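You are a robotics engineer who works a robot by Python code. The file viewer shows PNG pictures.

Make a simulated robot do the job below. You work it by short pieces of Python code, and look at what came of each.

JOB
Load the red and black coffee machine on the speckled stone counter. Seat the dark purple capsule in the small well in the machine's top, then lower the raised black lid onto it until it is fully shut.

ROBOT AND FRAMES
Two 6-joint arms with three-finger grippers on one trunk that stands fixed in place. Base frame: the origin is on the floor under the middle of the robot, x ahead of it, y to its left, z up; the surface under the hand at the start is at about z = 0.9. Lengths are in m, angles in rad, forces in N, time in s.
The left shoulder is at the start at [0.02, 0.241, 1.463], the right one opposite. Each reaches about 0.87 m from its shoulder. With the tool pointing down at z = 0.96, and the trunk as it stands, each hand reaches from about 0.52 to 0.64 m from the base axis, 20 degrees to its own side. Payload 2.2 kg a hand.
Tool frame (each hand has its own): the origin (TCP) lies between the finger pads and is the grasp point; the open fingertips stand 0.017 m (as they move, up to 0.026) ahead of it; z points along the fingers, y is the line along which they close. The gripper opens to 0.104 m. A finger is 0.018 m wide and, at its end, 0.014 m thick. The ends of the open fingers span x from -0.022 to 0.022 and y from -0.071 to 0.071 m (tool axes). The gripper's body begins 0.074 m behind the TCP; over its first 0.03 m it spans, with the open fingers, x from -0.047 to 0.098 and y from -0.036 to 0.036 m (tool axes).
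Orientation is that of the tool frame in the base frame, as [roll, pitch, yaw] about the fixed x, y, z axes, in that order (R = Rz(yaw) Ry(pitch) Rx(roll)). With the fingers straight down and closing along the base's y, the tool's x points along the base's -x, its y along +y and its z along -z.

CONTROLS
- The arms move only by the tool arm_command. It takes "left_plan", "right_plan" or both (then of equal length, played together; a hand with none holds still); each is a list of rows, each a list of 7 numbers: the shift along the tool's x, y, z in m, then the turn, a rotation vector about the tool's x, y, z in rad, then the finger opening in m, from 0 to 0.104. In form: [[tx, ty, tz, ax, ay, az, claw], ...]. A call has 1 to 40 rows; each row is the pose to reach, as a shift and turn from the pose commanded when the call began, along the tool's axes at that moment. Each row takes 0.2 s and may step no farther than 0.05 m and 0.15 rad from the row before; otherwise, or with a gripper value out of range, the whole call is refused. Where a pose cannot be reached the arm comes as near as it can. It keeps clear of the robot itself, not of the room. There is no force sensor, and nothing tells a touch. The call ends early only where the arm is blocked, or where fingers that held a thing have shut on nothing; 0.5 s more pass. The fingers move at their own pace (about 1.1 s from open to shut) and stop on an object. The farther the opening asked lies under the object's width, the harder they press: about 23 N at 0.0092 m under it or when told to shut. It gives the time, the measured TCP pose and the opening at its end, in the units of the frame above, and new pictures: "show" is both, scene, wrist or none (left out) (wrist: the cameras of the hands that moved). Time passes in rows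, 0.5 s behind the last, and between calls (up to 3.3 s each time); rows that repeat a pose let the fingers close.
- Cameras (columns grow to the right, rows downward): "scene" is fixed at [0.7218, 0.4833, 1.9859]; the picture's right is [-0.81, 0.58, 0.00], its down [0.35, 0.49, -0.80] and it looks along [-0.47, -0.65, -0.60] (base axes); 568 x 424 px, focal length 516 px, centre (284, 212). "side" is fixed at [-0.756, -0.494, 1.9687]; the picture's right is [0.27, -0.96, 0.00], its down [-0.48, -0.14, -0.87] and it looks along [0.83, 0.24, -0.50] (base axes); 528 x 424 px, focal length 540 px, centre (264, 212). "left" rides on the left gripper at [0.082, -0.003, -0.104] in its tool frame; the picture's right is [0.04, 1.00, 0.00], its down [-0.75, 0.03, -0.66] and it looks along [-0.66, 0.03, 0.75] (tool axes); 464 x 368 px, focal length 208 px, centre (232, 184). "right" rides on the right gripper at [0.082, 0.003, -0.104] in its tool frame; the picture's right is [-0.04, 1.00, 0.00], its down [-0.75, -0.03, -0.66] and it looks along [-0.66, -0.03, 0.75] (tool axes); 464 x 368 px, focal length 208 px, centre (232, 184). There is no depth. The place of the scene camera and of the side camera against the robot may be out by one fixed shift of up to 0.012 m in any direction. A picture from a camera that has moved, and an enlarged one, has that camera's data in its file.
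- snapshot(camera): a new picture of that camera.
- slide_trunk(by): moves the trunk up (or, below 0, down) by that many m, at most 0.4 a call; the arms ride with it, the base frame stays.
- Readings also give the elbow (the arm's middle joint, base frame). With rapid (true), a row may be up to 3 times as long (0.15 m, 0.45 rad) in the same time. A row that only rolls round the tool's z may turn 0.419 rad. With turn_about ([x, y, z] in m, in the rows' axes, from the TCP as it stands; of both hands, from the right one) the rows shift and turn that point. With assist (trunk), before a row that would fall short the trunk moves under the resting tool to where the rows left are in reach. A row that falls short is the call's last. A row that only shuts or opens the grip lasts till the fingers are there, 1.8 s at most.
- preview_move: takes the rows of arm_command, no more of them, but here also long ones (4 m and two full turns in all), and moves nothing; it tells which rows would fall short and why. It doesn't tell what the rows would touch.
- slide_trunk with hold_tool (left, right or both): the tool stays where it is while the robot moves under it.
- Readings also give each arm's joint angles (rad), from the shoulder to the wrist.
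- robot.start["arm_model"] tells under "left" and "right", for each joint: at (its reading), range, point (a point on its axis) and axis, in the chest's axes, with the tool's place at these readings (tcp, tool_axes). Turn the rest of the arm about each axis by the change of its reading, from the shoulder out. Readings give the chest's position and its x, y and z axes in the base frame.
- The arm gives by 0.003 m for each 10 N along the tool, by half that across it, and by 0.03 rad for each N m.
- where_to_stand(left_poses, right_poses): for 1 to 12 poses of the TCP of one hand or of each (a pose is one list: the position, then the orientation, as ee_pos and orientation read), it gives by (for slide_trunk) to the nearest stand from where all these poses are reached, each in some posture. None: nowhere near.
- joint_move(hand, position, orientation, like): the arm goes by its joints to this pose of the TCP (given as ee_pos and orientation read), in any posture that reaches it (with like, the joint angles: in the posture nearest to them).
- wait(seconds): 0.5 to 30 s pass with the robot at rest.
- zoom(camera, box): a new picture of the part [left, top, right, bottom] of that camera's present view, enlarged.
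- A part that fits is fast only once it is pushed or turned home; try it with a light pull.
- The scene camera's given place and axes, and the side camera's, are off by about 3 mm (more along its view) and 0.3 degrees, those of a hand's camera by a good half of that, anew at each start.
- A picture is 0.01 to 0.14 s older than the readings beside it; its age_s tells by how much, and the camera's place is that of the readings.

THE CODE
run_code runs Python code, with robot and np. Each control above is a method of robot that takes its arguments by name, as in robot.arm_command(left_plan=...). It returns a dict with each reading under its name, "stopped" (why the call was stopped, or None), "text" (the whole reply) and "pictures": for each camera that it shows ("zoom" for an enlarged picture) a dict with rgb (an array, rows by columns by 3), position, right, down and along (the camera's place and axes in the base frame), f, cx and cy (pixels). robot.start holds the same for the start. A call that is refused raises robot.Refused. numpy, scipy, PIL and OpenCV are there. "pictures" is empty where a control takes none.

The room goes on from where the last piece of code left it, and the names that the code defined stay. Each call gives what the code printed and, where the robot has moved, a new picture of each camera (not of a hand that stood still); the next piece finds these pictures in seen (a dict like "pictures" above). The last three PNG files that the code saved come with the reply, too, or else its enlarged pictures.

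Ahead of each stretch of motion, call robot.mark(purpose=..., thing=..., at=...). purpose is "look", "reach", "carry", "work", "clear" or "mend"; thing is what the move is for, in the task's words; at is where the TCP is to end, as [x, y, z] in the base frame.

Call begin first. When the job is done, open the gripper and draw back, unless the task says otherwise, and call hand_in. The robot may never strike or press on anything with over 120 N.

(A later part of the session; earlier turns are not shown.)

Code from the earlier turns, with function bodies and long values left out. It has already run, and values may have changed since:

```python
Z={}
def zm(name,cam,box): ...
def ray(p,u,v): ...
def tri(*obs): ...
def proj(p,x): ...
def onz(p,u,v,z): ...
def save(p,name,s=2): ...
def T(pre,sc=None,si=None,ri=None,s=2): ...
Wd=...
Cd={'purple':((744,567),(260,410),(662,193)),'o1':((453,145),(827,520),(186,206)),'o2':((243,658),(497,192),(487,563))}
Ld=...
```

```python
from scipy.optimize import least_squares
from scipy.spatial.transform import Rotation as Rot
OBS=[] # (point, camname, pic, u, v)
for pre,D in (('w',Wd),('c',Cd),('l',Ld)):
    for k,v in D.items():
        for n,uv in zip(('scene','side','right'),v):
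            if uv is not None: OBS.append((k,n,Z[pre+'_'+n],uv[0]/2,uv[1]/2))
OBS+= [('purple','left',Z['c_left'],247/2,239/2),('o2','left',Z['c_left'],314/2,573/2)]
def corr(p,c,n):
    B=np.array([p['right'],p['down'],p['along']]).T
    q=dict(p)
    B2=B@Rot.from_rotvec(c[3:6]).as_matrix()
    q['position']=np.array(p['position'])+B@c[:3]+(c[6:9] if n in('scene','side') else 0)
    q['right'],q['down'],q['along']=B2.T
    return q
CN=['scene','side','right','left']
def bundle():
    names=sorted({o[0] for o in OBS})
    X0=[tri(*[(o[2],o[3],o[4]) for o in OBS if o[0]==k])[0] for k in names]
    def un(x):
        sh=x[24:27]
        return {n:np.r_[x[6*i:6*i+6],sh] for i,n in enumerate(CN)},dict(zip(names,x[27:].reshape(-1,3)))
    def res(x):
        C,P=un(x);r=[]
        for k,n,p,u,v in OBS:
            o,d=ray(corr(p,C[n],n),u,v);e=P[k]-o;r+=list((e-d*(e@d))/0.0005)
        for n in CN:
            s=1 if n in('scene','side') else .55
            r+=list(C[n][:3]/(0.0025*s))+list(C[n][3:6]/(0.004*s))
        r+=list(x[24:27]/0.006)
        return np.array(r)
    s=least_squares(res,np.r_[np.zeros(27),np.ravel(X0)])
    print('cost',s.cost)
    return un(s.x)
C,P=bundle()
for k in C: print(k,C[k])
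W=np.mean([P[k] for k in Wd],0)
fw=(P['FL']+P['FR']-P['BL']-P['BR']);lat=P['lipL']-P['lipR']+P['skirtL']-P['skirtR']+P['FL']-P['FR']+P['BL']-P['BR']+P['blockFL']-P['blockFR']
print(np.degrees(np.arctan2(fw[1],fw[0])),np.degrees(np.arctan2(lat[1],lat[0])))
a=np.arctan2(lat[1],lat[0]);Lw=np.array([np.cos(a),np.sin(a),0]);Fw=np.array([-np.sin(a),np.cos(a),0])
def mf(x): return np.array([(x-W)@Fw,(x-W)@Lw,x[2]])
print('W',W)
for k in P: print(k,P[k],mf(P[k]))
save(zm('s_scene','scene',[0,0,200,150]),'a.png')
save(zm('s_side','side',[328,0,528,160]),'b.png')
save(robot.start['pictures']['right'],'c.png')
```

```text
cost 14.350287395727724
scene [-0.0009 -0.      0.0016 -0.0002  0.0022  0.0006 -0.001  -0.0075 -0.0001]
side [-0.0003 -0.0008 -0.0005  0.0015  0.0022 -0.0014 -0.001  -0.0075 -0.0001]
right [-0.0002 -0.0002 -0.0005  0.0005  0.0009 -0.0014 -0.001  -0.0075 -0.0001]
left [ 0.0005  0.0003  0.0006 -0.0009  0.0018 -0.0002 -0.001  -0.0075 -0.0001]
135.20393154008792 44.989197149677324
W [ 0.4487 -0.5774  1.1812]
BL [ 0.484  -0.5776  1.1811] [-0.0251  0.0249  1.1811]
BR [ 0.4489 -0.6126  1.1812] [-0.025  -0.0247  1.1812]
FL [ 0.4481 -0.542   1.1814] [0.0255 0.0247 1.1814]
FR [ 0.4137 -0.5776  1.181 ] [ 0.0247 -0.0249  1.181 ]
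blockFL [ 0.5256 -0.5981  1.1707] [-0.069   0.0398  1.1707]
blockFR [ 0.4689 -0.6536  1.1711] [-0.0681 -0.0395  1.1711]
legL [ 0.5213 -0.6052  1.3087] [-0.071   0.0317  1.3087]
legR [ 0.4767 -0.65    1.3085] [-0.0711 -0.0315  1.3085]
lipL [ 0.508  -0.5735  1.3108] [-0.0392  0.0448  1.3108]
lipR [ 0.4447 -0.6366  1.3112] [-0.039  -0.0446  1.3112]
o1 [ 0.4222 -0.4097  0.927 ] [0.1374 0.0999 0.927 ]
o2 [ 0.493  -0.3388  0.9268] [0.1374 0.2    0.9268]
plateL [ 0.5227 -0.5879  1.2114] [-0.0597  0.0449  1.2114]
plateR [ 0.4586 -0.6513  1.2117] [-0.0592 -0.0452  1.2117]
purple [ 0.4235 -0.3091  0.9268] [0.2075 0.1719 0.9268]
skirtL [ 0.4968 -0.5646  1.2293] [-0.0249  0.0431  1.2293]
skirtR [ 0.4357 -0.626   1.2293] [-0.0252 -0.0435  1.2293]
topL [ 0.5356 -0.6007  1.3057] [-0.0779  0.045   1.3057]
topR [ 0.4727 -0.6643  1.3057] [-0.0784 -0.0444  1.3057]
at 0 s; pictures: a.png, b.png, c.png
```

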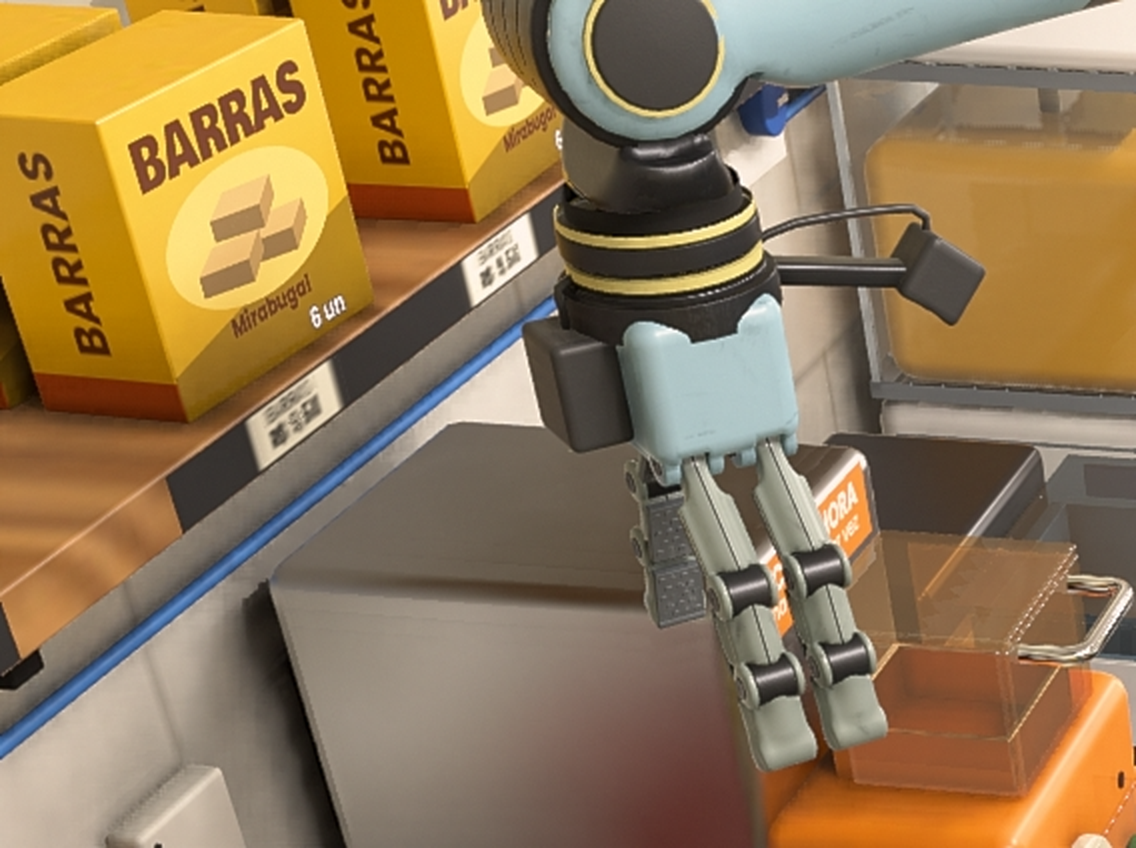

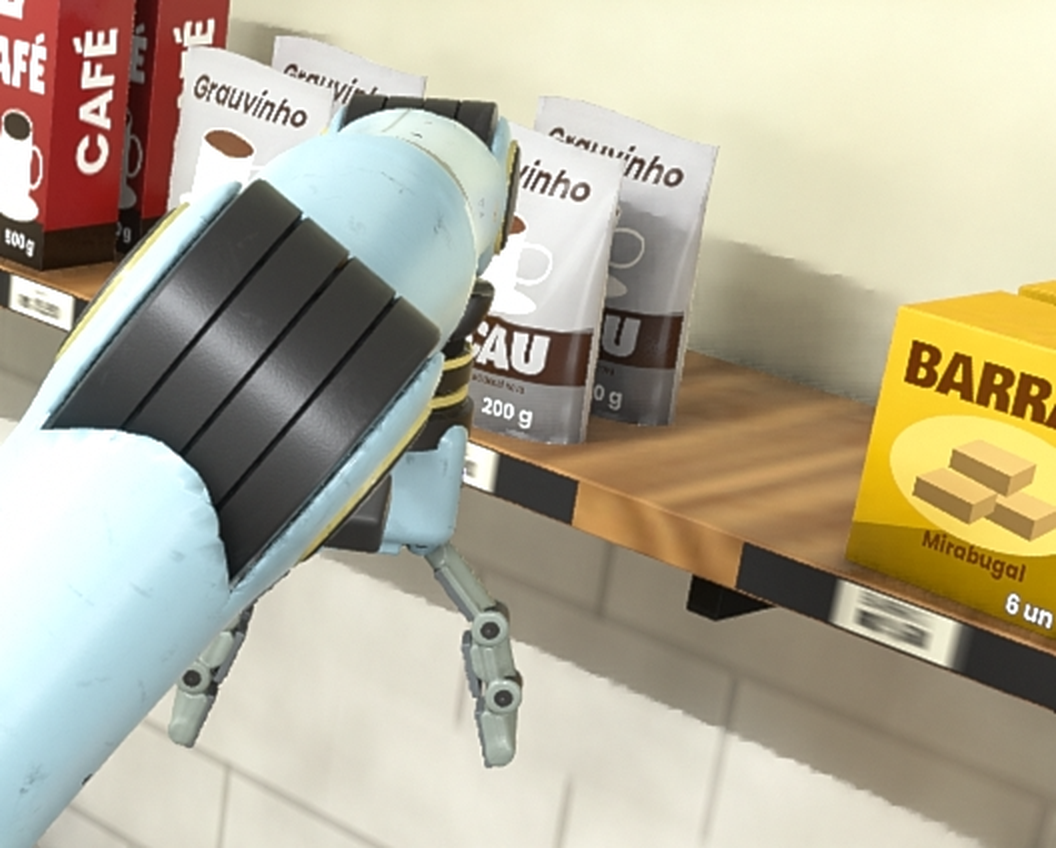

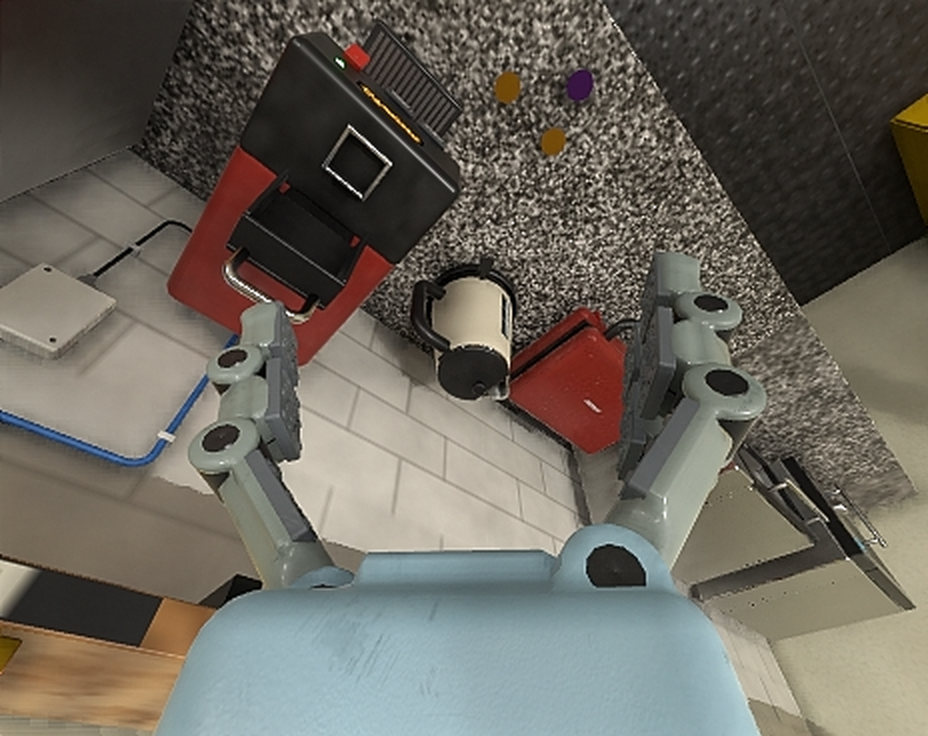

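```python
def cz(name,n=None):
    n=n or name.split('_')[-1]; return corr(Z[name],C[n],n)
def T2(pre,sc=None,si=None,ri=None,s=2):
    obs=[]
    for n,uv in (('scene',sc),('side',si),('right',ri)):
        if uv is not None: obs.append((cz(pre+'_'+n),uv[0]/s,uv[1]/s))
    x,e=tri(*obs);return x,mf(x),e
print('shelf',T2('s',(165,477),(742,541)),T2('s',(183,533),(737,588)))
print('bar mid',T2('l',(333,133),(590,116)))
print('head',T2('m',(302,318),(101,208),(361,184),s=1),T2('m',(381,176),(262,326),(184,19),s=1))
def onplane(p,u,v,n,x0):
    o,d=ray(p,u,v);return o+d*((np.array(x0)-o)@n)/(d@n)
tcp0=np.array(robot.start['right_ee_pos'])
for uv,yy in (((180,203),-.018),((222,240),.018),((243,367),.018),((325,352),.018),((205,330),-.018),((360,385),.034),((540,340),.034),((490,785),.06),((655,735),.06),((357,597),-.055)):
    print(uv,onplane(cz('g_scene'),uv[0]/2,uv[1]/2,np.array([0,1,0]),tcp0+[0,yy,0])-tcp0)
for uv in ((660,352),(800,522),(829,658),(797,797),(775,660),(748,525),(766,655),(845,785)):
    print(uv,onplane(cz('g_side'),uv[0]/2,uv[1]/2,np.array([1,0,0]),tcp0+[-.01,0,0])-tcp0)
# capsule size
p=cz('c_right');print('flange',np.linalg.norm(onz(p,573/2,215/2,.927)-onz(p,750/2,172/2,.927)))
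p=cz('c_side');dist=(P['purple']-p['position'])@p['along'];print([w/2/p['f']*dist for w in (207,156,140)])
AM=robot.start['arm_model']['right']
def fk(q,chest=np.array(robot.start['chest position']),CA=np.array(robot.start['chest axes']).T):
    R=np.eye(3);t=np.zeros(3);pts=[]
    for i in range(7):
        pt=np.array(AM['point'][i]);ax=np.array(AM['axis'][i]);pts.append(R@pt+t)
        if np.linalg.norm(ax)==0: continue
        Ri=Rot.from_rotvec(ax/np.linalg.norm(ax)*(q[i]-AM['at'][i])).as_matrix()
        t=R@(pt-Ri@pt)+t;R=R@Ri
    return chest+CA@(R@np.array(AM['tcp'])+t),CA@R@np.array(AM['tool_axes']).T,[chest+CA@x for x in pts]
rng=np.array(AM['range']);idx=[0,1,3,4,5,6]
def ik(p,R,q0,dz=0):
    ch=np.array(robot.start['chest position'])+[0,0,dz]
    def res(x):
        q=np.zeros(7);q[idx]=x;a,b,_=fk(q,ch)
        return np.r_[a-p,0.3*Rot.from_matrix(b@R.T).as_rotvec()]
    s=least_squares(res,np.clip(np.array(q0)[idx],rng[idx,0]+1e-4,rng[idx,1]-1e-4),bounds=(rng[idx,0],rng[idx,1]))
    q=np.zeros(7);q[idx]=s.x
    return q,np.linalg.norm(s.fun),fk(q,ch)[2]
Zw=np.array([0,0,1.])
def Rcap(t):
    t=np.radians(t);z=-Zw*np.cos(t)-Fw*np.sin(t);y=Lw;return np.array([np.cross(y,z),y,z]).T
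def Rlid(t,s=1):
    t=np.radians(t);z=-Zw*np.cos(t)-Fw*np.sin(t);x=-s*Lw;return np.array([x,np.cross(z,x),z]).T
q0=robot.start['right_joint angles'];print(fk(q0)[:2]);print(Rcap(17))
def M(f,l,z): return np.array([W[0],W[1],0])+f*Fw+l*Lw+z*Zw
for dz in (0,-.1,-.2,.08):
  print(dz)
  for nm,p_,R_ in (('cap',P['purple']+[0,0,.015],Rcap(17)),('up',M(.15,.1,1.26),Rcap(17)),('well',M(0,0,1.215),Rcap(17)),('h0+',M(-.076,0,1.35),Rlid(15)),('h1+',M(.075,0,1.21),Rlid(50)),('h0-',M(-.076,0,1.35),Rlid(15,-1)),('h1-',M(.075,0,1.21),Rlid(50,-1))):
    q,e,pts=ik(p_,R_,q0,dz);print(nm,q,round(e,4),'elbow',mf(pts[3]),'wrist',mf(pts[5]))
```

```text
shelf (array([ 0.5586, -0.6297,  1.5592]), array([-0.1146,  0.0408,  1.5592]), [0.0001, 0.0001]) (array([ 0.5583, -0.6313,  1.5373]), array([-0.1156,  0.0394,  1.5373]), [0.0002, 0.0002])
bar mid (array([ 0.5024, -0.6309,  1.3392]), array([-0.0758,  0.0002,  1.3392]), [0.0004, 0.0004])
head (array([ 0.4797, -0.4768,  1.1673]), array([0.0492, 0.0931, 1.1673]), [0.0012, 0.0005, 0.0012]) (array([ 0.3492, -0.6137,  1.1649]), array([ 0.0447, -0.096 ,  1.1649]), [0.0002, 0.0011, 0.0012])
(180, 203) [ 0.0443 -0.018   0.1203]
(222, 240) [0.0461 0.018  0.1224]
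(243, 367) [0.0479 0.018  0.0904]
(325, 352) [0.027  0.018  0.0892]
(205, 330) [ 0.0453 -0.018   0.0874]
(360, 385) [0.0249 0.034  0.0855]
(540, 340) [-0.0229  0.034   0.0857]
(490, 785) [ 0.0205  0.06   -0.0169]
(655, 735) [-0.0262  0.06   -0.0168]
(357, 597) [ 0.0106 -0.055  -0.0116]
(660, 352) [-0.01   -0.0233  0.077 ]
(800, 522) [-0.01   -0.0557  0.044 ]
(829, 658) [-0.01   -0.0656  0.0154]
(797, 797) [-0.01   -0.0636 -0.0159]
(775, 660) [-0.01   -0.055   0.0138]
(748, 525) [-0.01   -0.0456  0.0423]
(766, 655) [-0.01   -0.053   0.0147]
(845, 785) [-0.01   -0.0728 -0.0121]
flange 0.03683098799576424
[np.float64(0.03658470799351504), np.float64(0.02757108428496786), np.float64(0.024743280768560902)]
(array([ 0.4166, -0.4696,  1.5173]), array([[-1., -0.,  0.],
       [-0.,  1.,  0.],
       [-0.,  0., -1.]]))
[[-0.6761  0.7072  0.2067]
 [ 0.6763  0.707  -0.2068]
 [-0.2924  0.     -0.9563]]
0
cap [-1.1519  2.5656  0.      2.024   0.3708 -0.3562  2.979 ] 0.1324 elbow [ 0.2136 -0.0015  1.5522] wrist [0.2313 0.0664 1.2418]
up [-0.463   2.4999  0.      2.1537  1.6811 -0.676   1.6932] 0.0 elbow [ 0.2889 -0.1031  1.6955] wrist [0.212  0.1    1.4628]
well [-0.5623  2.0877  0.      1.6858  1.6905 -0.795   1.1209] 0.0 elbow [ 0.2472 -0.1928  1.5905] wrist [ 0.062  -0.      1.4178]
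h0+ [-0.5775  2.3069  0.      1.2408  2.2679 -1.0065 -0.9747] 0.0 elbow [ 0.2535 -0.1368  1.6396] wrist [-0.0211  0.      1.5549]
h1+ [-0.4208  1.5707  0.      2.2704  0.3841 -1.3531  0.2234] 0.0082 elbow [ 0.2782 -0.2871  1.4509] wrist [0.237  0.0096 1.3436]
h0- [-0.5773  2.3067  0.      1.2408  2.2676 -1.0066  2.1668] 0.0 elbow [ 0.2535 -0.1369  1.6396] wrist [-0.0211 -0.0001  1.5549]
h1- [-0.218   1.2188  0.      2.2542  0.2916 -1.5155  3.002 ] 0.0173 elbow [ 0.3099 -0.2891  1.3413] wrist [0.2348 0.0202 1.343 ]
-0.1
cap [-1.07    2.5656  0.      2.0908  0.4509 -0.4042  2.9074] 0.0871 elbow [ 0.2194 -0.0073  1.4745] wrist [0.2398 0.0731 1.1672]
up [-0.2166  2.5485  0.      2.1053  2.0253 -0.8387  1.3833] 0.0 elbow [ 0.3402 -0.1352  1.6346] wrist [0.212  0.1    1.4628]
well [-0.3091  2.0943  0.      1.6818  1.7925 -1.0317  1.0062] 0.0 elbow [ 0.2727 -0.2167  1.5174] wrist [ 0.062  -0.      1.4178]
h0+ [-0.4987  2.3951  0.      1.0851  2.3744 -1.2138 -1.0809] 0.0 elbow [ 0.2713 -0.1246  1.5698] wrist [-0.0211  0.      1.5549]
h1+ [-0.0617  1.5707  0.      2.3187  0.6564 -1.5599  0.0119] 0.0245 elbow [ 0.2763 -0.2853  1.3615] wrist [0.2344 0.0298 1.3455]
h0- [-0.4985  2.3949  0.      1.0852  2.3742 -1.2139  2.0607] 0.0 elbow [ 0.2714 -0.1247  1.5698] wrist [-0.0211 -0.0001  1.5549]
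h1- [ 0.0311  1.408   0.      2.311   0.5964 -1.6679  3.002 ] 0.0264 elbow [ 0.2783 -0.2809  1.3087] wrist [0.2325 0.0317 1.3472]
-0.2
cap [-0.7854  2.5656  0.      2.2127  0.9812 -0.427   2.4298] 0.0678 elbow [ 0.249 -0.037  1.445] wrist [0.2463 0.093  1.1546]
up [-0.0224  2.5656  0.      1.9881  2.2454 -1.0353  1.1403] 0.0164 elbow [ 0.3819 -0.1699  1.5504] wrist [0.2086 0.0809 1.4588]
well [-0.1881  2.2235  0.      1.5858  1.9919 -1.1711  0.8658] 0.0 elbow [ 0.2987 -0.208   1.4624] wrist [ 0.062  -0.      1.4178]
h0+ [-0.547   2.5087  0.      0.7556  2.5206 -1.467  -1.2371] 0.0 elbow [ 0.2765 -0.0873  1.4836] wrist [-0.0211  0.      1.5549]
h1+ [ 0.3093  1.5708  0.      2.2897  0.8997 -1.717  -0.2038] 0.0163 elbow [ 0.2773 -0.2862  1.2727] wrist [0.2344 0.0192 1.351 ]
h0- [-0.5468  2.5085  0.      0.7557  2.5204 -1.467   1.9044] 0.0 elbow [ 0.2765 -0.0874  1.4836] wrist [-0.0211 -0.0001  1.5549]
h1- [ 0.3094  1.5708  0.      2.2896  0.8998 -1.7172  2.9377] 0.0164 elbow [ 0.2773 -0.2862  1.2727] wrist [0.2344 0.0192 1.351 ]
0.08
cap [-1.1519  2.5656  0.      2.0126  0.4414 -0.3244  2.9134] 0.1974 elbow [ 0.2136 -0.0015  1.6322] wrist [0.2278 0.0673 1.3219]
up [-0.7109  2.5328  0.      2.1218  1.3785 -0.5418  1.9991] 0.0 elbow [ 0.2553 -0.0565  1.7365] wrist [0.212  0.1    1.4628]
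well [-0.8444  2.179   0.      1.623   1.6866 -0.5408  1.2152] 0.0 elbow [ 0.2233 -0.1452  1.6506] wrist [ 0.062  -0.      1.4178]
h0+ [-0.7167  2.2767  0.      1.2834  2.2442 -0.8371 -0.9306] 0.0 elbow [ 0.236 -0.129  1.691] wrist [-0.0211  0.      1.5549]
h1+ [-0.9456  2.086   0.      2.1542  0.2349 -1.1346  0.9492] 0.0 elbow [ 0.2197 -0.1657  1.6175] wrist [0.2375 0.     1.3463]
h0- [-0.7165  2.2764  0.      1.2834  2.2439 -0.8372  2.211 ] 0.0 elbow [ 0.236  -0.1291  1.691 ] wrist [-0.0211 -0.0001  1.5549]
h1- [-0.3506  1.0563  0.      2.1543  0.0988 -1.3317  2.9814] 0.0 elbow [ 0.3502 -0.2963  1.3745] wrist [ 0.2375 -0.0001  1.3463]
at 0 s; pictures: none, as the robot has not moved
```

```python
rs=np.random.RandomState(0)
def ikall(p,R,dz=0,n=25):
    out=[]
    for i in range(n):
        q,e,pts=ik(p,R,rs.uniform(rng[:,0],rng[:,1]),dz)
        if e<5e-4 and not any(np.abs(q-o[0]).max()<.05 for o in out): out.append((q,pts))
    return out
import time;t0=time.time()
for dz in (0,-.1,-.2,-.3):
  print(dz)
  for nm,p_,R_ in (('cap',P['purple']+[0,0,.015],Rcap(15)),('cap0',P['purple']+[0,0,.015],Rcap(0)),('up',M(.15,.1,1.26),Rcap(15)),('well',M(0,0,1.215),Rcap(15)),('start',tcp0,fk(q0)[1])):
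    for q,pts in ikall(p_,R_,dz,14): print(nm,q.round(2),'elbow',pts[3].round(2),mf(pts[3]).round(2))
print(time.time()-t0)
def pose6(p,R): return list(map(float,p))+list(map(float,Rot.from_matrix(R).as_euler('xyz')))
print(robot.where_to_stand(right_poses=[pose6(P['purple']+[0,0,.015],Rcap(15)),pose6(M(0,0,1.215),Rcap(15))])['text'])
```

```text
0
cap [ 0.05  0.09  0.    1.69 -0.1  -1.55  0.78] elbow [ 0.07 -0.27  1.12] [ 0.49 -0.05  1.12]
cap0 [ 0.16  0.18  0.    1.56  0.18 -1.72  0.78] elbow [ 0.11 -0.3   1.14] [ 0.44 -0.05  1.14]
up [-0.46  2.49  0.    2.13  1.76 -0.68  1.62] elbow [ 0.17 -0.45  1.69] [ 0.29 -0.1   1.69]
up [-0.46  2.49  0.    2.13 -1.38  0.68 -1.53] elbow [ 0.17 -0.45  1.69] [ 0.29 -0.1   1.69]
well [ 0.36  1.03  0.    1.66  0.86 -1.79  0.8 ] elbow [ 0.11 -0.54  1.31] [ 0.27 -0.21  1.31]
well [-0.58  2.11  0.    1.66 -1.37  0.8  -2.08] elbow [ 0.14 -0.54  1.59] [ 0.25 -0.19  1.59]
well [-0.58  2.11  0.    1.66  1.78 -0.8   1.06] elbow [ 0.14 -0.54  1.59] [ 0.25 -0.19  1.59]
start [-0.17  2.54  0.    1.48  2.54 -1.47 -0.05] elbow [ 0.1  -0.44  1.74] [ 0.35 -0.15  1.74]
-0.1
cap [ 0.11  0.12  0.    1.94 -0.07 -1.86  0.76] elbow [ 0.09 -0.28  1.03] [ 0.46 -0.04  1.03]
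up [-0.22  2.54  0.    2.08  2.08 -0.85  1.33] elbow [ 0.11 -0.43  1.63] [ 0.34 -0.14  1.63]
well [-0.33  2.12  0.    1.65  1.86 -1.03  0.96] elbow [ 0.11 -0.53  1.52] [ 0.27 -0.21  1.52]
-0.2
well [-0.21  2.24  0.    1.55  2.05 -1.19  0.83] elbow [ 0.1  -0.51  1.46] [ 0.3  -0.2   1.46]
well [-0.21  2.24  0.    1.55 -1.09  1.19 -2.31] elbow [ 0.1  -0.51  1.46] [ 0.3  -0.2   1.46]
-0.3
well [-0.19  2.4   0.    1.35  2.26 -1.33  0.66] elbow [ 0.1  -0.47  1.41] [ 0.32 -0.17  1.41]
well [-0.19  2.4   0.    1.35 -0.89  1.33 -2.48] elbow [ 0.1  -0.47  1.41] [ 0.32 -0.17  1.41]
7.927535057067871
by: 0.0
at 0 s; pictures: scene, side
```

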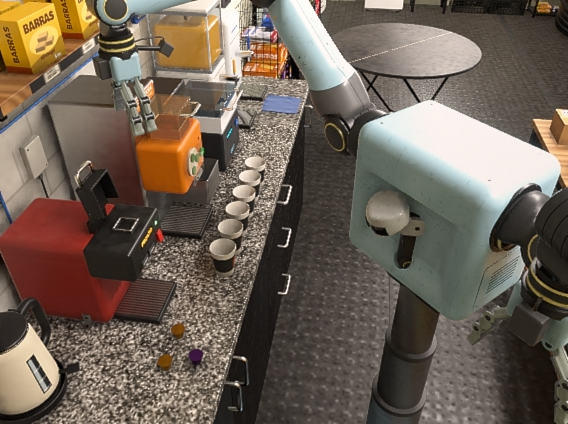

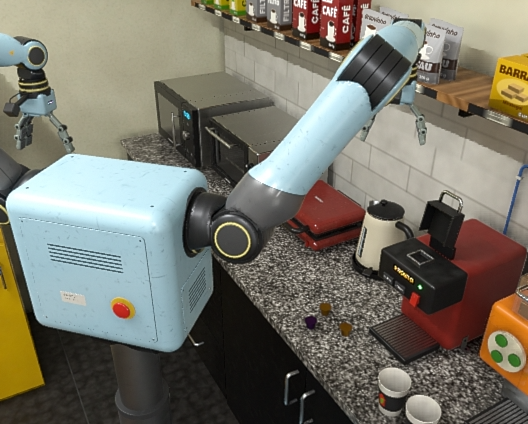

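```python
Z['f_scene']=robot.start['pictures']['scene'];Z['f_side']=robot.start['pictures']['side'];Z['f_right']=robot.start['pictures']['right']
print('kettle knob',T2('f',None,(384,202),(240,194),s=1))
print('cup1',T2('f',(222,248),(394,379),s=1))
print('orange',T2('f',(188,147),(496,305),s=1),T2('f',(187,192),(480,354),s=1))
BOX={'head':([-.07,-.1,1.07],[.06,.1,1.182]),'body':([-.35,-.1,.9],[-.0,.1,1.172]),'tray':([-.05,-.07,.9],[.1,.07,.925]),'lid':([-.085,-.046,1.17],[-.025,.046,1.345]),'shelf':([-.4,-1,1.5],[-.113,1,1.85]),
'juicer':([-.35,-.5,.9],[.11,-.22,1.42]),'kettle':([-.22,.15,.9],[-.0,.42,1.14]),'counter':([-.4,-1.5,0],[.32,1.5,.9]),'cups':([.12,-.8,.9],[.24,-.1,1.0])}
def handpts(op=.104):
    h=op/2+.02;L=[]
    for x in(-.024,.024):
        for y,z in((h,.025),(h,-.015),(.06,-.045),(.036,-.08)):
            L+=[(x,y,z),(x,-y,z)]
    for y in(-.02,.02): L+=[(.1,y,-.09),(.1,y,-.13),(-.048,y,-.085),(-.048,y,-.125)]
    return np.array(L)
def clear(q,dz=0,op=.104,skip=()):
    p,R,pts=fk(q,np.array(robot.start['chest position'])+[0,0,dz])
    S=[(p+R@h,0,'hand') for h in handpts(op)]+[(p+R@[0,0,-z],.045,'wrist') for z in(.13,.17,.21)]
    S+=[(pts[3]+(pts[5]-pts[3])*a,.06,'fore') for a in np.linspace(0,1,6)]
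    best=(9,)
    for x,r,n in S:
        m=mf(x)
        for b,(lo,hi) in BOX.items():
            if b in skip: continue
            d=np.linalg.norm(np.maximum(0,np.maximum(lo-m,m-hi)))-r
            if d<best[0]: best=(round(d,3),n,b)
    return best
qd=[0.05,0.09,0,1.69,-.1,-1.55,.78]
for h in(.06,.12):
    Rg=Rcap(15);pg=P['purple']+[0,0,.015+h]
    q1,e,_=ik(pg,Rg,qd);print(q1,e)
    for a in np.linspace(0,1,11):
        q=np.array(q0)*(1-a)+q1*a;p,R,pts=fk(q);u=(pg-tcp0)/np.linalg.norm(pg-tcp0);e=p-tcp0
        print(round(a,1),mf(p).round(3),R[:,2].round(2),'dev',np.linalg.norm(e-u*(e@u)).round(3),clear(q))
```

```text
kettle knob (array([ 0.7971, -0.4595,  1.1388]), array([-0.1629,  0.3298,  1.1388]), [0.0002, 0.0002])
cup1 (array([ 0.2004, -0.5513,  0.9925]), array([ 0.194 , -0.1571,  0.9925]), [0.0005, 0.0005])
orange (array([ 0.1955, -0.7199,  1.254 ]), array([ 0.0783, -0.2798,  1.254 ]), [0.0053, 0.0053]) (array([ 0.2145, -0.7211,  1.1033]), array([ 0.0639, -0.2671,  1.1033]), [0.0022, 0.0022])
[ 0.0765  0.1045  0.      1.8509 -0.0815 -1.7394  0.7661] 2.323987626918549e-10
0.0 [0.099 0.054 1.517] [ 0.  0. -1.] dev 0.0 (np.float64(0.144), 'hand', 'shelf')
0.1 [ 0.069 -0.011  1.455] [-0.04 -0.02 -1.  ] dev 0.087 (np.float64(0.091), 'hand', 'lid')
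0.2 [ 0.05  -0.059  1.382] [-0.07 -0.03 -1.  ] dev 0.156 (np.float64(0.06), 'hand', 'lid')
0.3 [ 0.042 -0.086  1.303] [-0.08 -0.05 -1.  ] dev 0.205 (np.float64(0.048), 'hand', 'lid')
0.4 [ 0.045 -0.092  1.224] [-0.08 -0.07 -0.99] dev 0.232 (np.float64(0.01), 'hand', 'head')
0.5 [ 0.056 -0.078  1.15 ] [-0.05 -0.09 -0.99] dev 0.236 (np.float64(0.009), 'hand', 'head')
0.6 [ 0.075 -0.045  1.087] [-0.01 -0.11 -0.99] dev 0.219 (np.float64(-0.003), 'wrist', 'head')
0.7 [0.101 0.001 1.038] [ 0.04 -0.13 -0.99] dev 0.182 (np.float64(0.0), 'hand', 'head')
0.8 [0.133 0.056 1.007] [ 0.1  -0.15 -0.98] dev 0.13 (np.float64(0.037), 'hand', 'head')
0.9 [0.169 0.115 0.995] [ 0.15 -0.17 -0.98] dev 0.068 (np.float64(0.062), 'hand', 'tray')
1.0 [0.208 0.172 1.002] [ 0.18 -0.18 -0.97] dev 0.0 (np.float64(0.071), 'hand', 'counter')
[ 0.1376  0.1211  0.      1.9767 -0.0676 -1.9252  0.7509] 5.576529335244019e-12
0.0 [0.099 0.054 1.517] [ 0.  0. -1.] dev 0.0 (np.float64(0.144), 'hand', 'shelf')
0.1 [ 0.075 -0.013  1.456] [-0.06 -0.01 -1.  ] dev 0.086 (np.float64(0.093), 'hand', 'lid')
0.2 [ 0.062 -0.06   1.385] [-0.11 -0.03 -0.99] dev 0.155 (np.float64(0.063), 'hand', 'lid')
0.3 [ 0.057 -0.085  1.309] [-0.13 -0.05 -0.99] dev 0.202 (np.float64(0.054), 'hand', 'lid')
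0.4 [ 0.061 -0.088  1.236] [-0.12 -0.08 -0.99] dev 0.227 (np.float64(0.025), 'fore', 'juicer')
0.5 [ 0.072 -0.071  1.169] [-0.09 -0.11 -0.99] dev 0.229 (np.float64(0.018), 'hand', 'head')
0.6 [ 0.089 -0.036  1.114] [-0.04 -0.13 -0.99] dev 0.21 (np.float64(0.0), 'hand', 'head')
0.7 [0.111 0.011 1.075] [ 0.02 -0.15 -0.99] dev 0.173 (np.float64(0.001), 'hand', 'head')
0.8 [0.139 0.066 1.053] [ 0.09 -0.17 -0.98] dev 0.122 (np.float64(0.037), 'hand', 'head')
0.9 [0.171 0.121 1.049] [ 0.14 -0.18 -0.97] dev 0.063 (np.float64(0.079), 'hand', 'head')
1.0 [0.208 0.172 1.062] [ 0.18 -0.18 -0.97] dev 0.0 (np.float64(0.121), 'hand', 'head')
at 0 s; pictures: none, as the robot has not moved
```

```python
def evalpath(qa,qb,dz=0,n=13):
    qa=np.array(qa);qb=np.array(qb);pa=fk(qa)[0];pb=fk(qb)[0];u=(pb-pa)/np.linalg.norm(pb-pa)
    cl=(9,);dev=0;L=0;pp=pa
    for a in np.linspace(0,1,n):
        q=qa*(1-a)+qb*a;p=fk(q)[0];e=p-pa;dev=max(dev,np.linalg.norm(e-u*(e@u)));L+=np.linalg.norm(p-pp);pp=p
        c=clear(q,dz);cl=min(cl,c)
    return cl,round(dev,3),round(L,3)
pg=P['purple']+[0,0,.075];qpre=ik(pg,Rcap(15),qd)[0]
print('via on elbow-down side')
for f in(.15,.2,.25):
  for l in(.0,.06,.12):
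    for z,t in((1.1,20),(1.15,30),(1.2,40)):
        q,e,_=ik(M(f,l,z),Rcap(t),qd)
        if e<1e-3: print(f,l,z,t,q.round(2),evalpath(q0,q),np.linalg.norm(M(f,l,z)-pg).round(3))
print('via on elbow-up side')
qu=[-.46,2.49,0,2.13,1.76,-.68,1.62]
for f in(.16,.2,.24):
  for l in(.0,.04,.08):
    for z,t in((1.2,5),(1.27,5),(1.35,5)):
        q,e,_=ik(M(f,l,z),Rcap(t),qu)
        if e<1e-3: print(f,l,z,t,q.round(2),evalpath(q,qpre),np.linalg.norm(M(f,l,z)-tcp0).round(3))
```

```text
via on elbow-down side
0.15 0.0 1.1 20 [-0.34  1.23  0.    2.17  0.76 -1.4   1.39] ((np.float64(0.017), 'hand', 'head'), np.float64(0.094), np.float64(0.481)) 0.206
0.15 0.06 1.1 20 [-0.03  0.73  0.    2.11  0.46 -1.78  1.07] ((np.float64(0.002), 'hand', 'head'), np.float64(0.142), np.float64(0.541)) 0.16
0.15 0.06 1.15 30 [-0.04  0.76  0.    2.26  0.35 -1.83  1.11] ((np.float64(0.0), 'hand', 'head'), np.float64(0.14), np.float64(0.507)) 0.194
0.15 0.06 1.2 40 [-0.02  0.76  0.    2.39  0.21 -1.88  1.1 ] ((np.float64(0.01), 'hand', 'head'), np.float64(0.142), np.float64(0.486)) 0.235
0.15 0.12 1.1 20 [ 0.14  0.42  0.    2.02  0.18 -1.91  0.86] ((np.float64(0.0), 'hand', 'head'), np.float64(0.186), np.float64(0.615)) 0.125
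0.15 0.12 1.15 30 [ 0.15  0.38  0.    2.17  0.01 -1.94  0.81] ((np.float64(0.0), 'hand', 'head'), np.float64(0.188), np.float64(0.589)) 0.167
0.15 0.12 1.2 40 [ 0.17  0.32  0.    2.29 -0.19 -1.95  0.7 ] ((np.float64(0.0), 'hand', 'head'), np.float64(0.191), np.float64(0.577)) 0.213
0.2 0.0 1.1 20 [-0.46  1.29  0.    2.32  0.7  -1.4   1.57] ((np.float64(0.034), 'hand', 'head'), np.float64(0.1), np.float64(0.498)) 0.198
0.2 0.06 1.1 20 [-0.12  0.66  0.    2.26  0.39 -1.85  1.11] ((np.float64(0.018), 'hand', 'head'), np.float64(0.147), np.float64(0.559)) 0.149
0.2 0.06 1.15 30 [-0.1   0.65  0.    2.41  0.23 -1.93  1.09] ((np.float64(0.01), 'hand', 'head'), np.float64(0.149), np.float64(0.535)) 0.186
0.2 0.12 1.1 20 [ 0.06  0.32  0.    2.16  0.07 -1.97  0.84] ((np.float64(0.0), 'hand', 'head'), np.float64(0.193), np.float64(0.634)) 0.111
0.2 0.12 1.15 30 [ 0.07  0.23  0.    2.3  -0.15 -2.    0.72] ((np.float64(0.0), 'hand', 'head'), np.float64(0.197), np.float64(0.619)) 0.157
0.2 0.12 1.2 40 [ 0.1   0.11  0.    2.41 -0.4  -1.96  0.54] ((np.float64(0.0), 'hand', 'head'), np.float64(0.202), np.float64(0.622)) 0.205
0.25 0.0 1.1 20 [-0.52  1.19  0.    2.46  0.59 -1.52  1.61] ((np.float64(0.049), 'hand', 'head'), np.float64(0.113), np.float64(0.53)) 0.202
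0.25 0.06 1.1 20 [-0.19  0.52  0.    2.39  0.25 -1.94  1.07] ((np.float64(0.028), 'hand', 'head'), np.float64(0.158), np.float64(0.591)) 0.155
0.25 0.12 1.15 30 [-0.01  0.    0.    2.42 -0.4  -1.99  0.55] ((np.float64(0.0), 'hand', 'head'), np.float64(0.21), np.float64(0.67)) 0.163
via on elbow-up side
0.16 0.04 1.2 5 [-0.46  2.07  0.    2.11  1.64 -0.91  1.45] ((np.float64(0.001), 'hand', 'head'), np.float64(0.109), np.float64(0.357)) 0.323
0.16 0.04 1.27 5 [-0.23  2.04  0.    2.12  1.76 -1.11  1.36] ((np.float64(0.0), 'hand', 'head'), np.float64(0.108), np.float64(0.394)) 0.254
0.16 0.04 1.35 5 [-0.06  2.15  0.    2.07  1.97 -1.22  1.25] ((np.float64(0.0), 'hand', 'head'), np.float64(0.121), np.float64(0.469)) 0.178
0.16 0.08 1.2 5 [-0.6   2.37  0.    2.06  1.86 -0.66  1.44] ((np.float64(0.0), 'hand', 'head'), np.float64(0.142), np.float64(0.411)) 0.323
0.16 0.08 1.27 5 [-0.4   2.36  0.    2.07  2.   -0.84  1.32] ((np.float64(0.0), 'hand', 'head'), np.float64(0.14), np.float64(0.438)) 0.255
0.16 0.08 1.35 5 [-0.22  2.41  0.    2.03  2.19 -1.    1.18] ((np.float64(0.0), 'hand', 'head'), np.float64(0.148), np.float64(0.504)) 0.179
0.2 0.04 1.2 5 [-0.41  2.    0.    2.24  1.53 -0.99  1.59] ((np.float64(0.011), 'hand', 'head'), np.float64(0.109), np.float64(0.348)) 0.332
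0.2 0.04 1.27 5 [-0.15  1.96  0.    2.26  1.69 -1.2   1.49] ((np.float64(0.007), 'hand', 'head'), np.float64(0.105), np.float64(0.385)) 0.267
0.2 0.04 1.35 5 [ 0.02  2.11  0.    2.21  1.94 -1.26  1.37] ((np.float64(0.0), 'hand', 'head'), np.float64(0.119), np.float64(0.464)) 0.195
0.2 0.08 1.2 5 [-0.57  2.39  0.    2.19  1.74 -0.65  1.62] ((np.float64(0.0), 'hand', 'head'), np.float64(0.144), np.float64(0.407)) 0.333
0.2 0.08 1.27 5 [-0.35  2.37  0.    2.2   1.93 -0.82  1.46] ((np.float64(0.0), 'hand', 'head'), np.float64(0.139), np.float64(0.43)) 0.268
0.2 0.08 1.35 5 [-0.15  2.43  0.    2.16  2.17 -0.97  1.28] ((np.float64(0.0), 'hand', 'head'), np.float64(0.145), np.float64(0.494)) 0.196
0.24 0.04 1.2 5 [-0.38  1.97  0.    2.37  1.45 -1.03  1.72] ((np.float64(0.02), 'hand', 'head'), np.float64(0.117), np.float64(0.359)) 0.347
0.24 0.04 1.27 5 [-0.1   1.91  0.    2.39  1.64 -1.26  1.62] ((np.float64(0.018), 'hand', 'head'), np.float64(0.111), np.float64(0.395)) 0.284
0.24 0.04 1.35 5 [ 0.09  2.1   0.    2.33  1.94 -1.27  1.48] ((np.float64(0.0), 'hand', 'head'), np.float64(0.127), np.float64(0.475)) 0.219
0.24 0.08 1.2 5 [-0.55  2.44  0.    2.32  1.63 -0.61  1.81] ((np.float64(0.0), 'hand', 'head'), np.float64(0.159), np.float64(0.429)) 0.347
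0.24 0.08 1.27 5 [-0.31  2.42  0.    2.33  1.89 -0.77  1.59] ((np.float64(0.0), 'hand', 'head'), np.float64(0.148), np.float64(0.446)) 0.285
0.24 0.08 1.35 5 [-0.09  2.48  0.    2.28  2.19 -0.92  1.36] ((np.float64(0.0), 'hand', 'head'), np.float64(0.15), np.float64(0.503)) 0.22
at 0 s; pictures: none, as the robot has not moved
```

```python
for f in(.22,.25):
  for l in(-.01,.01,.03):
    for z,t in((1.15,10),(1.2,10),(1.25,10),(1.2,15)):
        q,e,_=ik(M(f,l,z),Rcap(t),[0,1,0,2.3,.7,-1.7,1.3])
        if e<1e-3: print(f,l,z,t,q.round(2),evalpath(q0,q),np.linalg.norm(M(f,l,z)-pg).round(3))
print('carry')
for dz in (0,.08):
  q=qd
  for f,l,z in((.2075,.172,.942),(.2,.16,1.02),(.18,.11,1.1),(.15,.06,1.18),(.11,.03,1.24),(.05,.01,1.26),(.005,0,1.25),(.004,0,1.215)):
    q,e,_=ik(M(f,l,z),Rcap(15),q,dz);print(dz,f,l,z,q.round(2),round(e,4),clear(q,dz,.037))
print('lid')
HF,HZ=-.062,1.211
bar=np.array([-.0758-HF,1.3392-HZ])
def barpos(a):
    d=np.radians(a-100);c,s=np.cos(d),np.sin(d);return M(HF+c*bar[0]-s*bar[1],0,HZ+s*bar[0]+c*bar[1])
for dz in(0,):
 for s in(1,-1):
  for t0_,t1_ in((20,50),(30,60),(40,60)):
    q=[.36,1.03,0,1.66,.86,-1.79,.8-s*1.5]
    for a in(100,75,50,25,0):
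        R_=Rlid(t1_+(t0_-t1_)*a/100,s);q,e,_=ik(barpos(a)-R_[:,2]*.01,R_,q,dz);print(s,t0_,t1_,a,q.round(2),round(e,4),clear(q,dz,.01,('lid',)))
```

```text
0.22 0.03 1.15 10 [-0.16  1.15  0.    2.33  0.98 -1.71  1.45] ((np.float64(0.06), 'hand', 'head'), np.float64(0.101), np.float64(0.458)) 0.206
0.22 0.03 1.2 10 [-0.12  1.41  0.    2.38  1.2  -1.6   1.57] ((np.float64(0.089), 'hand', 'head'), np.float64(0.083), np.float64(0.394)) 0.244
0.22 0.03 1.2 15 [-0.15  1.4   0.    2.43  1.09 -1.61  1.62] ((np.float64(0.087), 'hand', 'head'), np.float64(0.088), np.float64(0.402)) 0.244
0.25 0.03 1.15 10 [-0.2   1.13  0.    2.42  0.95 -1.75  1.52] ((np.float64(0.07), 'hand', 'head'), np.float64(0.105), np.float64(0.474)) 0.21
0.25 0.03 1.2 10 [-0.15  1.42  0.    2.47  1.19 -1.61  1.67] ((np.float64(0.096), 'hand', 'lid'), np.float64(0.085), np.float64(0.408)) 0.247
carry
0 0.2075 0.172 0.942 [ 0.05  0.09  0.    1.69 -0.1  -1.55  0.78] 0.0 (np.float64(0.012), 'hand', 'counter')
0 0.2 0.16 1.02 [ 0.08  0.16  0.    1.9  -0.02 -1.79  0.78] 0.0 (np.float64(0.09), 'hand', 'counter')
0 0.18 0.11 1.1 [ 0.1   0.45  0.    2.09  0.29 -1.98  0.92] 0.0 (np.float64(0.09), 'hand', 'head')
0 0.15 0.06 1.18 [ 0.14  0.88  0.    2.16  0.77 -1.96  1.17] 0.0 (np.float64(0.06), 'hand', 'head')
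0 0.11 0.03 1.24 [ 0.2   1.17  0.    2.08  1.05 -1.85  1.2 ] 0.0 (np.float64(0.045), 'hand', 'head')
0 0.05 0.01 1.26 [ 0.32  1.15  0.    1.87  1.02 -1.87  1.  ] 0.0 (np.float64(0.045), 'hand', 'lid')
0 0.005 0 1.25 [ 0.42  1.06  0.    1.69  0.9  -1.87  0.82] 0.0 (np.float64(0.0), 'hand', 'lid')
0 0.004 0 1.215 [ 0.34  1.05  0.    1.67  0.87 -1.79  0.82] 0.0 (np.float64(0.0), 'hand', 'lid')
0.08 0.2075 0.172 0.942 [ 0.06  0.07  0.    1.43 -0.12 -1.3   0.81] 0.0 (np.float64(0.012), 'hand', 'counter')
0.08 0.2 0.16 1.02 [ 0.04  0.13  0.    1.69 -0.06 -1.55  0.79] 0.0 (np.float64(0.09), 'hand', 'counter')
0.08 0.18 0.11 1.1 [ 0.01  0.37  0.    1.94  0.18 -1.75  0.87] 0.0 (np.float64(0.09), 'hand', 'head')
0.08 0.15 0.06 1.18 [ 0.01  0.75  0.    2.06  0.57 -1.81  1.06] 0.0 (np.float64(0.06), 'hand', 'head')
0.08 0.11 0.03 1.24 [ 0.05  1.05  0.    2.03  0.87 -1.73  1.15] 0.0 (np.float64(0.045), 'hand', 'head')
0.08 0.05 0.01 1.26 [ 0.16  1.09  0.    1.84  0.92 -1.7   0.99] 0.0 (np.float64(0.045), 'hand', 'lid')
0.08 0.005 0 1.25 [ 0.27  1.01  0.    1.65  0.83 -1.7   0.81] 0.0 (np.float64(0.0), 'hand', 'lid')
0.08 0.004 0 1.215 [ 0.23  0.96  0.    1.61  0.78 -1.64  0.79] 0.0 (np.float64(0.0), 'hand', 'lid')
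lid
1 20 50 100 [ 0.89  0.88  0.    1.37  0.52 -2.01 -1.12] 0.0012 (np.float64(0.045), 'wrist', 'shelf')
1 20 50 75 [ 0.57  1.1   0.    1.76  0.8  -1.91 -0.78] 0.0 (np.float64(0.059), 'fore', 'juicer')
1 20 50 50 [ 0.07  1.57  0.    2.05  1.02 -1.46 -0.29] 0.0061 (np.float64(0.079), 'fore', 'juicer')
1 20 50 25 [-0.14  1.57  0.    2.22  0.74 -1.43 -0.02] 0.0184 (np.float64(0.045), 'hand', 'head')
1 20 50 0 [-0.42  1.57  0.    2.27  0.38 -1.35  0.22] 0.0078 (np.float64(0.01), 'hand', 'head')
1 30 60 100 [ 0.73  0.97  0.    1.55  0.58 -1.87 -0.99] 0.0 (np.float64(0.067), 'fore', 'juicer')
1 30 60 75 [ 0.37  1.26  0.    1.9   0.81 -1.68 -0.6 ] 0.0 (np.float64(0.058), 'fore', 'juicer')
1 30 60 50 [-0.    1.57  0.    2.14  0.8  -1.45 -0.15] 0.0152 (np.float64(0.086), 'fore', 'juicer')
1 30 60 25 [-0.26  1.57  0.    2.29  0.47 -1.45  0.13] 0.0184 (np.float64(0.043), 'hand', 'head')
1 30 60 0 [-0.5   1.49  0.    2.3   0.09 -1.41  0.27] 0.0 (np.float64(0.006), 'hand', 'head')
1 40 60 100 [ 0.55  1.07  0.    1.71  0.6  -1.69 -0.85] 0.0 (np.float64(0.06), 'fore', 'juicer')
1 40 60 75 [ 0.12  1.52  0.    2.    0.84 -1.42 -0.35] 0.0 (np.float64(0.069), 'fore', 'juicer')
1 40 60 50 [-0.05  1.57  0.    2.19  0.67 -1.45 -0.08] 0.018 (np.float64(0.089), 'fore', 'juicer')
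1 40 60 25 [-0.29  1.57  0.    2.31  0.4  -1.46  0.16] 0.0176 (np.float64(0.043), 'hand', 'head')
1 40 60 0 [-0.5   1.49  0.    2.3   0.09 -1.41  0.27] 0.0 (np.float64(0.006), 'hand', 'head')
-1 20 50 100 [ 0.89  0.88  0.    1.37  0.52 -2.01  2.03] 0.0012 (np.float64(0.045), 'wrist', 'shelf')
-1 20 50 75 [ 0.57  1.1   0.    1.76  0.8  -1.91  2.36] 0.0 (np.float64(0.059), 'fore', 'juicer')
-1 20 50 50 [ 0.07  1.57  0.    2.05  1.02 -1.46  2.85] 0.0062 (np.float64(0.078), 'fore', 'juicer')
-1 20 50 25 [-0.06  1.44  0.    2.21  0.69 -1.53  3.  ] 0.0199 (np.float64(0.046), 'hand', 'head')
-1 20 50 0 [-0.22  1.22  0.    2.25  0.29 -1.51  3.  ] 0.0169 (np.float64(0.008), 'hand', 'head')
-1 30 60 100 [ 0.73  0.97  0.    1.55  0.58 -1.87  2.15] 0.0 (np.float64(0.067), 'fore', 'juicer')
-1 30 60 75 [ 0.37  1.26  0.    1.9   0.81 -1.68  2.54] 0.0 (np.float64(0.058), 'fore', 'juicer')
-1 30 60 50 [-0.    1.57  0.    2.14  0.8  -1.45  2.99] 0.0153 (np.float64(0.086), 'fore', 'juicer')
-1 30 60 25 [-0.11  1.31  0.    2.28  0.38 -1.59  3.  ] 0.0234 (np.float64(0.043), 'hand', 'head')
-1 30 60 0 [-0.3   1.11  0.    2.28 -0.02 -1.49  3.  ] 0.0142 (np.float64(0.005), 'hand', 'head')
-1 40 60 100 [ 0.55  1.07  0.    1.71  0.6  -1.69  2.3 ] 0.0 (np.float64(0.059), 'fore', 'juicer')
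-1 40 60 75 [ 0.11  1.53  0.    2.    0.84 -1.41  2.8 ] 0.0 (np.float64(0.069), 'fore', 'juicer')
-1 40 60 50 [-0.01  1.5   0.    2.18  0.65 -1.49  3.  ] 0.0185 (np.float64(0.087), 'fore', 'juicer')
-1 40 60 25 [-0.13  1.28  0.    2.3   0.31 -1.59  3.  ] 0.0235 (np.float64(0.043), 'hand', 'head')
-1 40 60 0 [-0.3   1.11  0.    2.28 -0.02 -1.49  3.  ] 0.0142 (np.float64(0.005), 'hand', 'head')
at 0 s; pictures: none, as the robot has not moved
```

```python
pv=M(.235,.032,1.16);Rv=Rcap(10)
qv,e,_=ik(pv,Rv,[0,1,0,2.3,.7,-1.7,1.3]);print(qv,e,evalpath(q0,qv))
robot.mark(purpose='reach',thing='dark purple capsule',at=list(map(float,P['purple']+[0,0,.015])))
r=robot.joint_move(hand='right',position=pose6(pv,Rv)[:3],orientation=pose6(pv,Rv)[3:],like=list(map(float,qv)))
print(r['text']);print(pv,pose6(pv,Rv))
cmd=[pv,Rv,.104]
```

```text
[-0.155   1.1598  0.      2.3875  0.9926 -1.7431  1.501 ] 2.0685512148709147e-09 ((np.float64(0.072), 'hand', 'head'), np.float64(0.102), np.float64(0.456))
t: 3.0
left_ee_pos: [0.2657, 0.33, 1.4633]
left_orientation: [-3.141, -0.002, 3.141]
left_opening: 0.1039
left_joint angles: [0.276, 2.562, 0.0, 2.262, -0.586, 1.26, -2.766]
left_elbow: [-0.0278, 0.4311, 1.7456]
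right_ee_pos: [0.3048, -0.3881, 1.1601]
right_orientation: [3.14, 0.173, 2.358]
right_opening: 0.1042
right_joint angles: [-0.148, 1.152, 0.0, 2.386, 0.993, -1.752, 1.496]
right_elbow: [0.0321, -0.552, 1.319]
trunk travel left (down, up): [-0.655, 0.087]
chest position: [0.0013, 0.0005, 1.4631]
chest axes: [[1.0, 0.0, -0.0016], [0.0, 1.0, 0.0001], [0.0016, -0.0001, 1.0]]
[ 0.3052 -0.3886  1.16  ] [0.3051674627815108, -0.3886195880474786, 1.16, 3.141592653589793, 0.17453292519943298, 2.356005944885614]
at 3 s; pictures: scene, right, side
```

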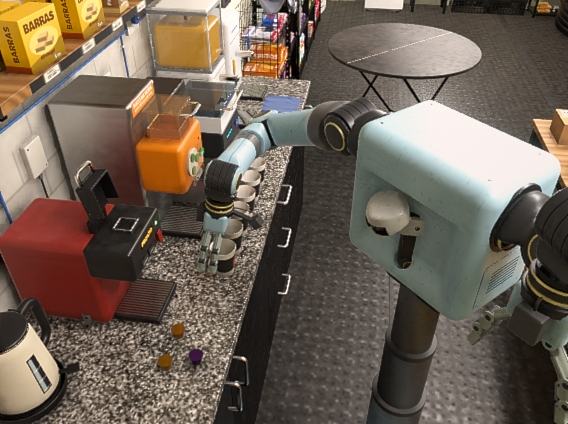

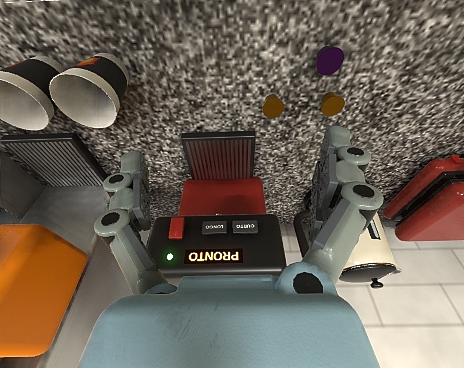

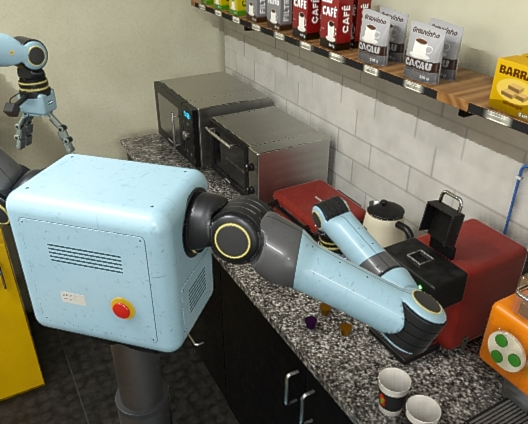

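```python
save(zm('c2_right','right',[250,36,360,123]),'a.png')
for k in Cd: print(k,proj(cz('c2_right'),P[k])*2)
```

```text
purple [664.316 227.826]
o1 [189.9262 622.2256]
o2 [693.1751 601.3355]
at 3 s; pictures: a.png
```

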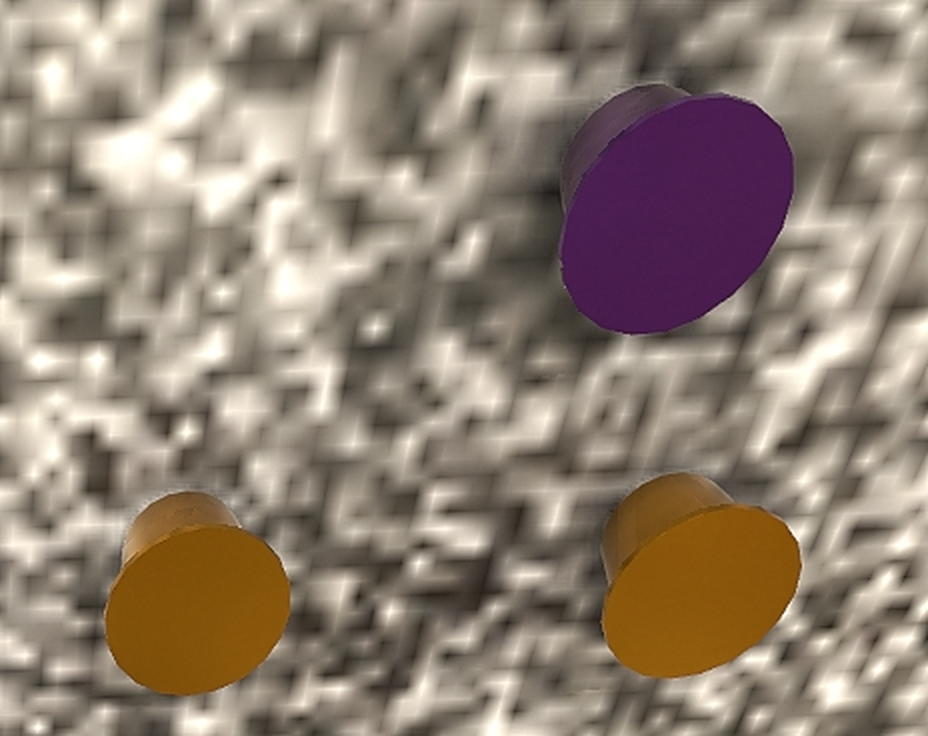

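```python
for k,(u,v) in {'purple':(676,219),'o1':(198,613),'o2':(700,594)}.items(): OBS.append((k,'right',Z['c2_right'],u/2,v/2))
C,P=bundle();print(C['right'],P['purple'],np.mean([P[k] for k in Wd],0))
from scipy.spatial.transform import Slerp
from scipy.interpolate import CubicSpline,PchipInterpolator
def torows(poses):
    p0,R0,_=cmd
    return [list(map(float,np.r_[R0.T@(p-p0),Rot.from_matrix(R0.T@R).as_rotvec(),o])) for p,R,o in poses]
def path(way,n,ease=.6):
    way=[tuple(cmd)]+way
    d=[np.linalg.norm(b[0]-a[0])+.15*Rot.from_matrix(b[1]@a[1].T).magnitude()+1e-4 for a,b in zip(way,way[1:])]
    s=np.r_[0,np.cumsum(d)];s/=s[-1]
    B=np.array([Fw,Lw,Zw])
    ps=PchipInterpolator(s,[B@w[0] for w in way]);Rs=Slerp(s,Rot.from_matrix([w[1] for w in way]))
    u=np.arange(1,n+1)/n;u=np.clip((1-ease)*u+ease*(.5-.5*np.cos(np.pi*u)),0,1)
    return [(B.T@ps(a),Rs(a).as_matrix(),float(np.interp(a,s,[w[2] for w in way]))) for a in u]
def show(r):
    print('stopped',r['stopped'],'t',r['t'],'pos',r['right_ee_pos'],'mf',mf(np.array(r['right_ee_pos'])),'cmd mf',mf(cmd[0]),r['right_orientation'],'open',r['right_opening'],r['right_joint angles'])
def go(poses,**k):
    global last
    last=r=robot.arm_command(right_plan=torows(poses),**k);cmd[:]=poses[-1];show(r)
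    if r['stopped'] or 'short' in r['text']: print(r['text'])
    return r
def prev(poses):
    r=robot.preview_move(right_plan=torows(poses));print(r['text']);return r
Rg=Rcap(15)
pl=path([(P['purple']-Rg[:,2]*.055,Rg,.056)],9)
r=prev(pl);print({k:v for k,v in r.items() if k!='text'})
```

```text
cost 16.01778658850478
[-0.0001  0.0006  0.0004 -0.0002  0.0019 -0.0005 -0.     -0.0066  0.001 ] [ 0.4254 -0.308   0.9262] [ 0.4504 -0.577   1.1805]
every row is in reach
{'stopped': None, 'every row is in reach': '', 'pictures': {}}
at 3 s; pictures: scene, side
```

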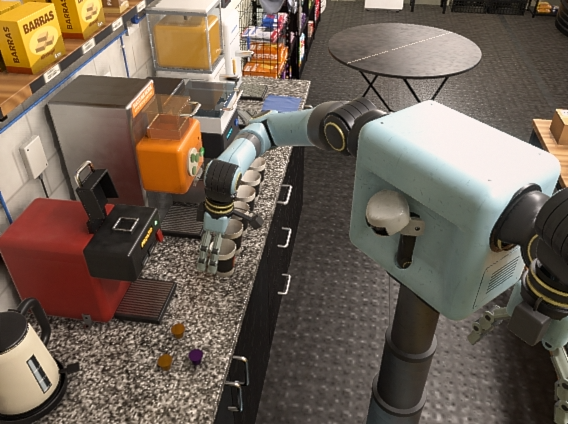

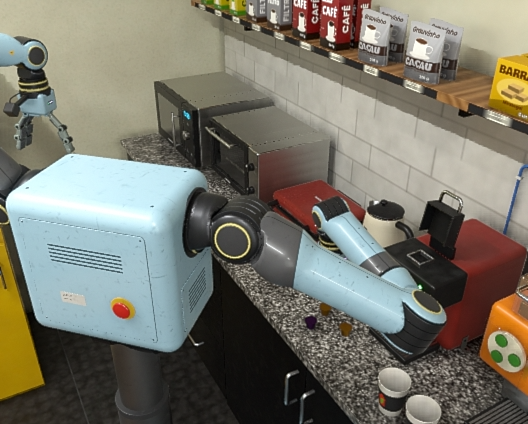

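```python
robot.mark(purpose='reach',thing='dark purple capsule',at=list(map(float,P['purple']-Rg[:,2]*.015)))
go(pl)
save(zm('c3_right','right',[150,60,314,190]),'a.png')
save(zm('c3_scene','scene',[150,295,250,375]),'b.png')
save(zm('c3_side','side',[265,260,360,340]),'c.png')
for n in('right','scene','side'): print(n,proj(cz('c3_'+n),P['purple'])*2)
```

```text
stopped None t 5.3 pos [0.4149, -0.2974, 0.977] mf [0.2219 0.1741 0.977 ] cmd mf [0.2213 0.1741 0.9793] [-3.14, 0.261, 2.358] open 0.0561 [0.04, 0.059, 0.0, 1.824, -0.127, -1.676, 0.763]
right [456.1346 416.815 ]
scene [523.6007 634.5531]
side [512.1721 636.4361]
at 5 s; pictures: scene, right, side, a.png, b.png, c.png
```

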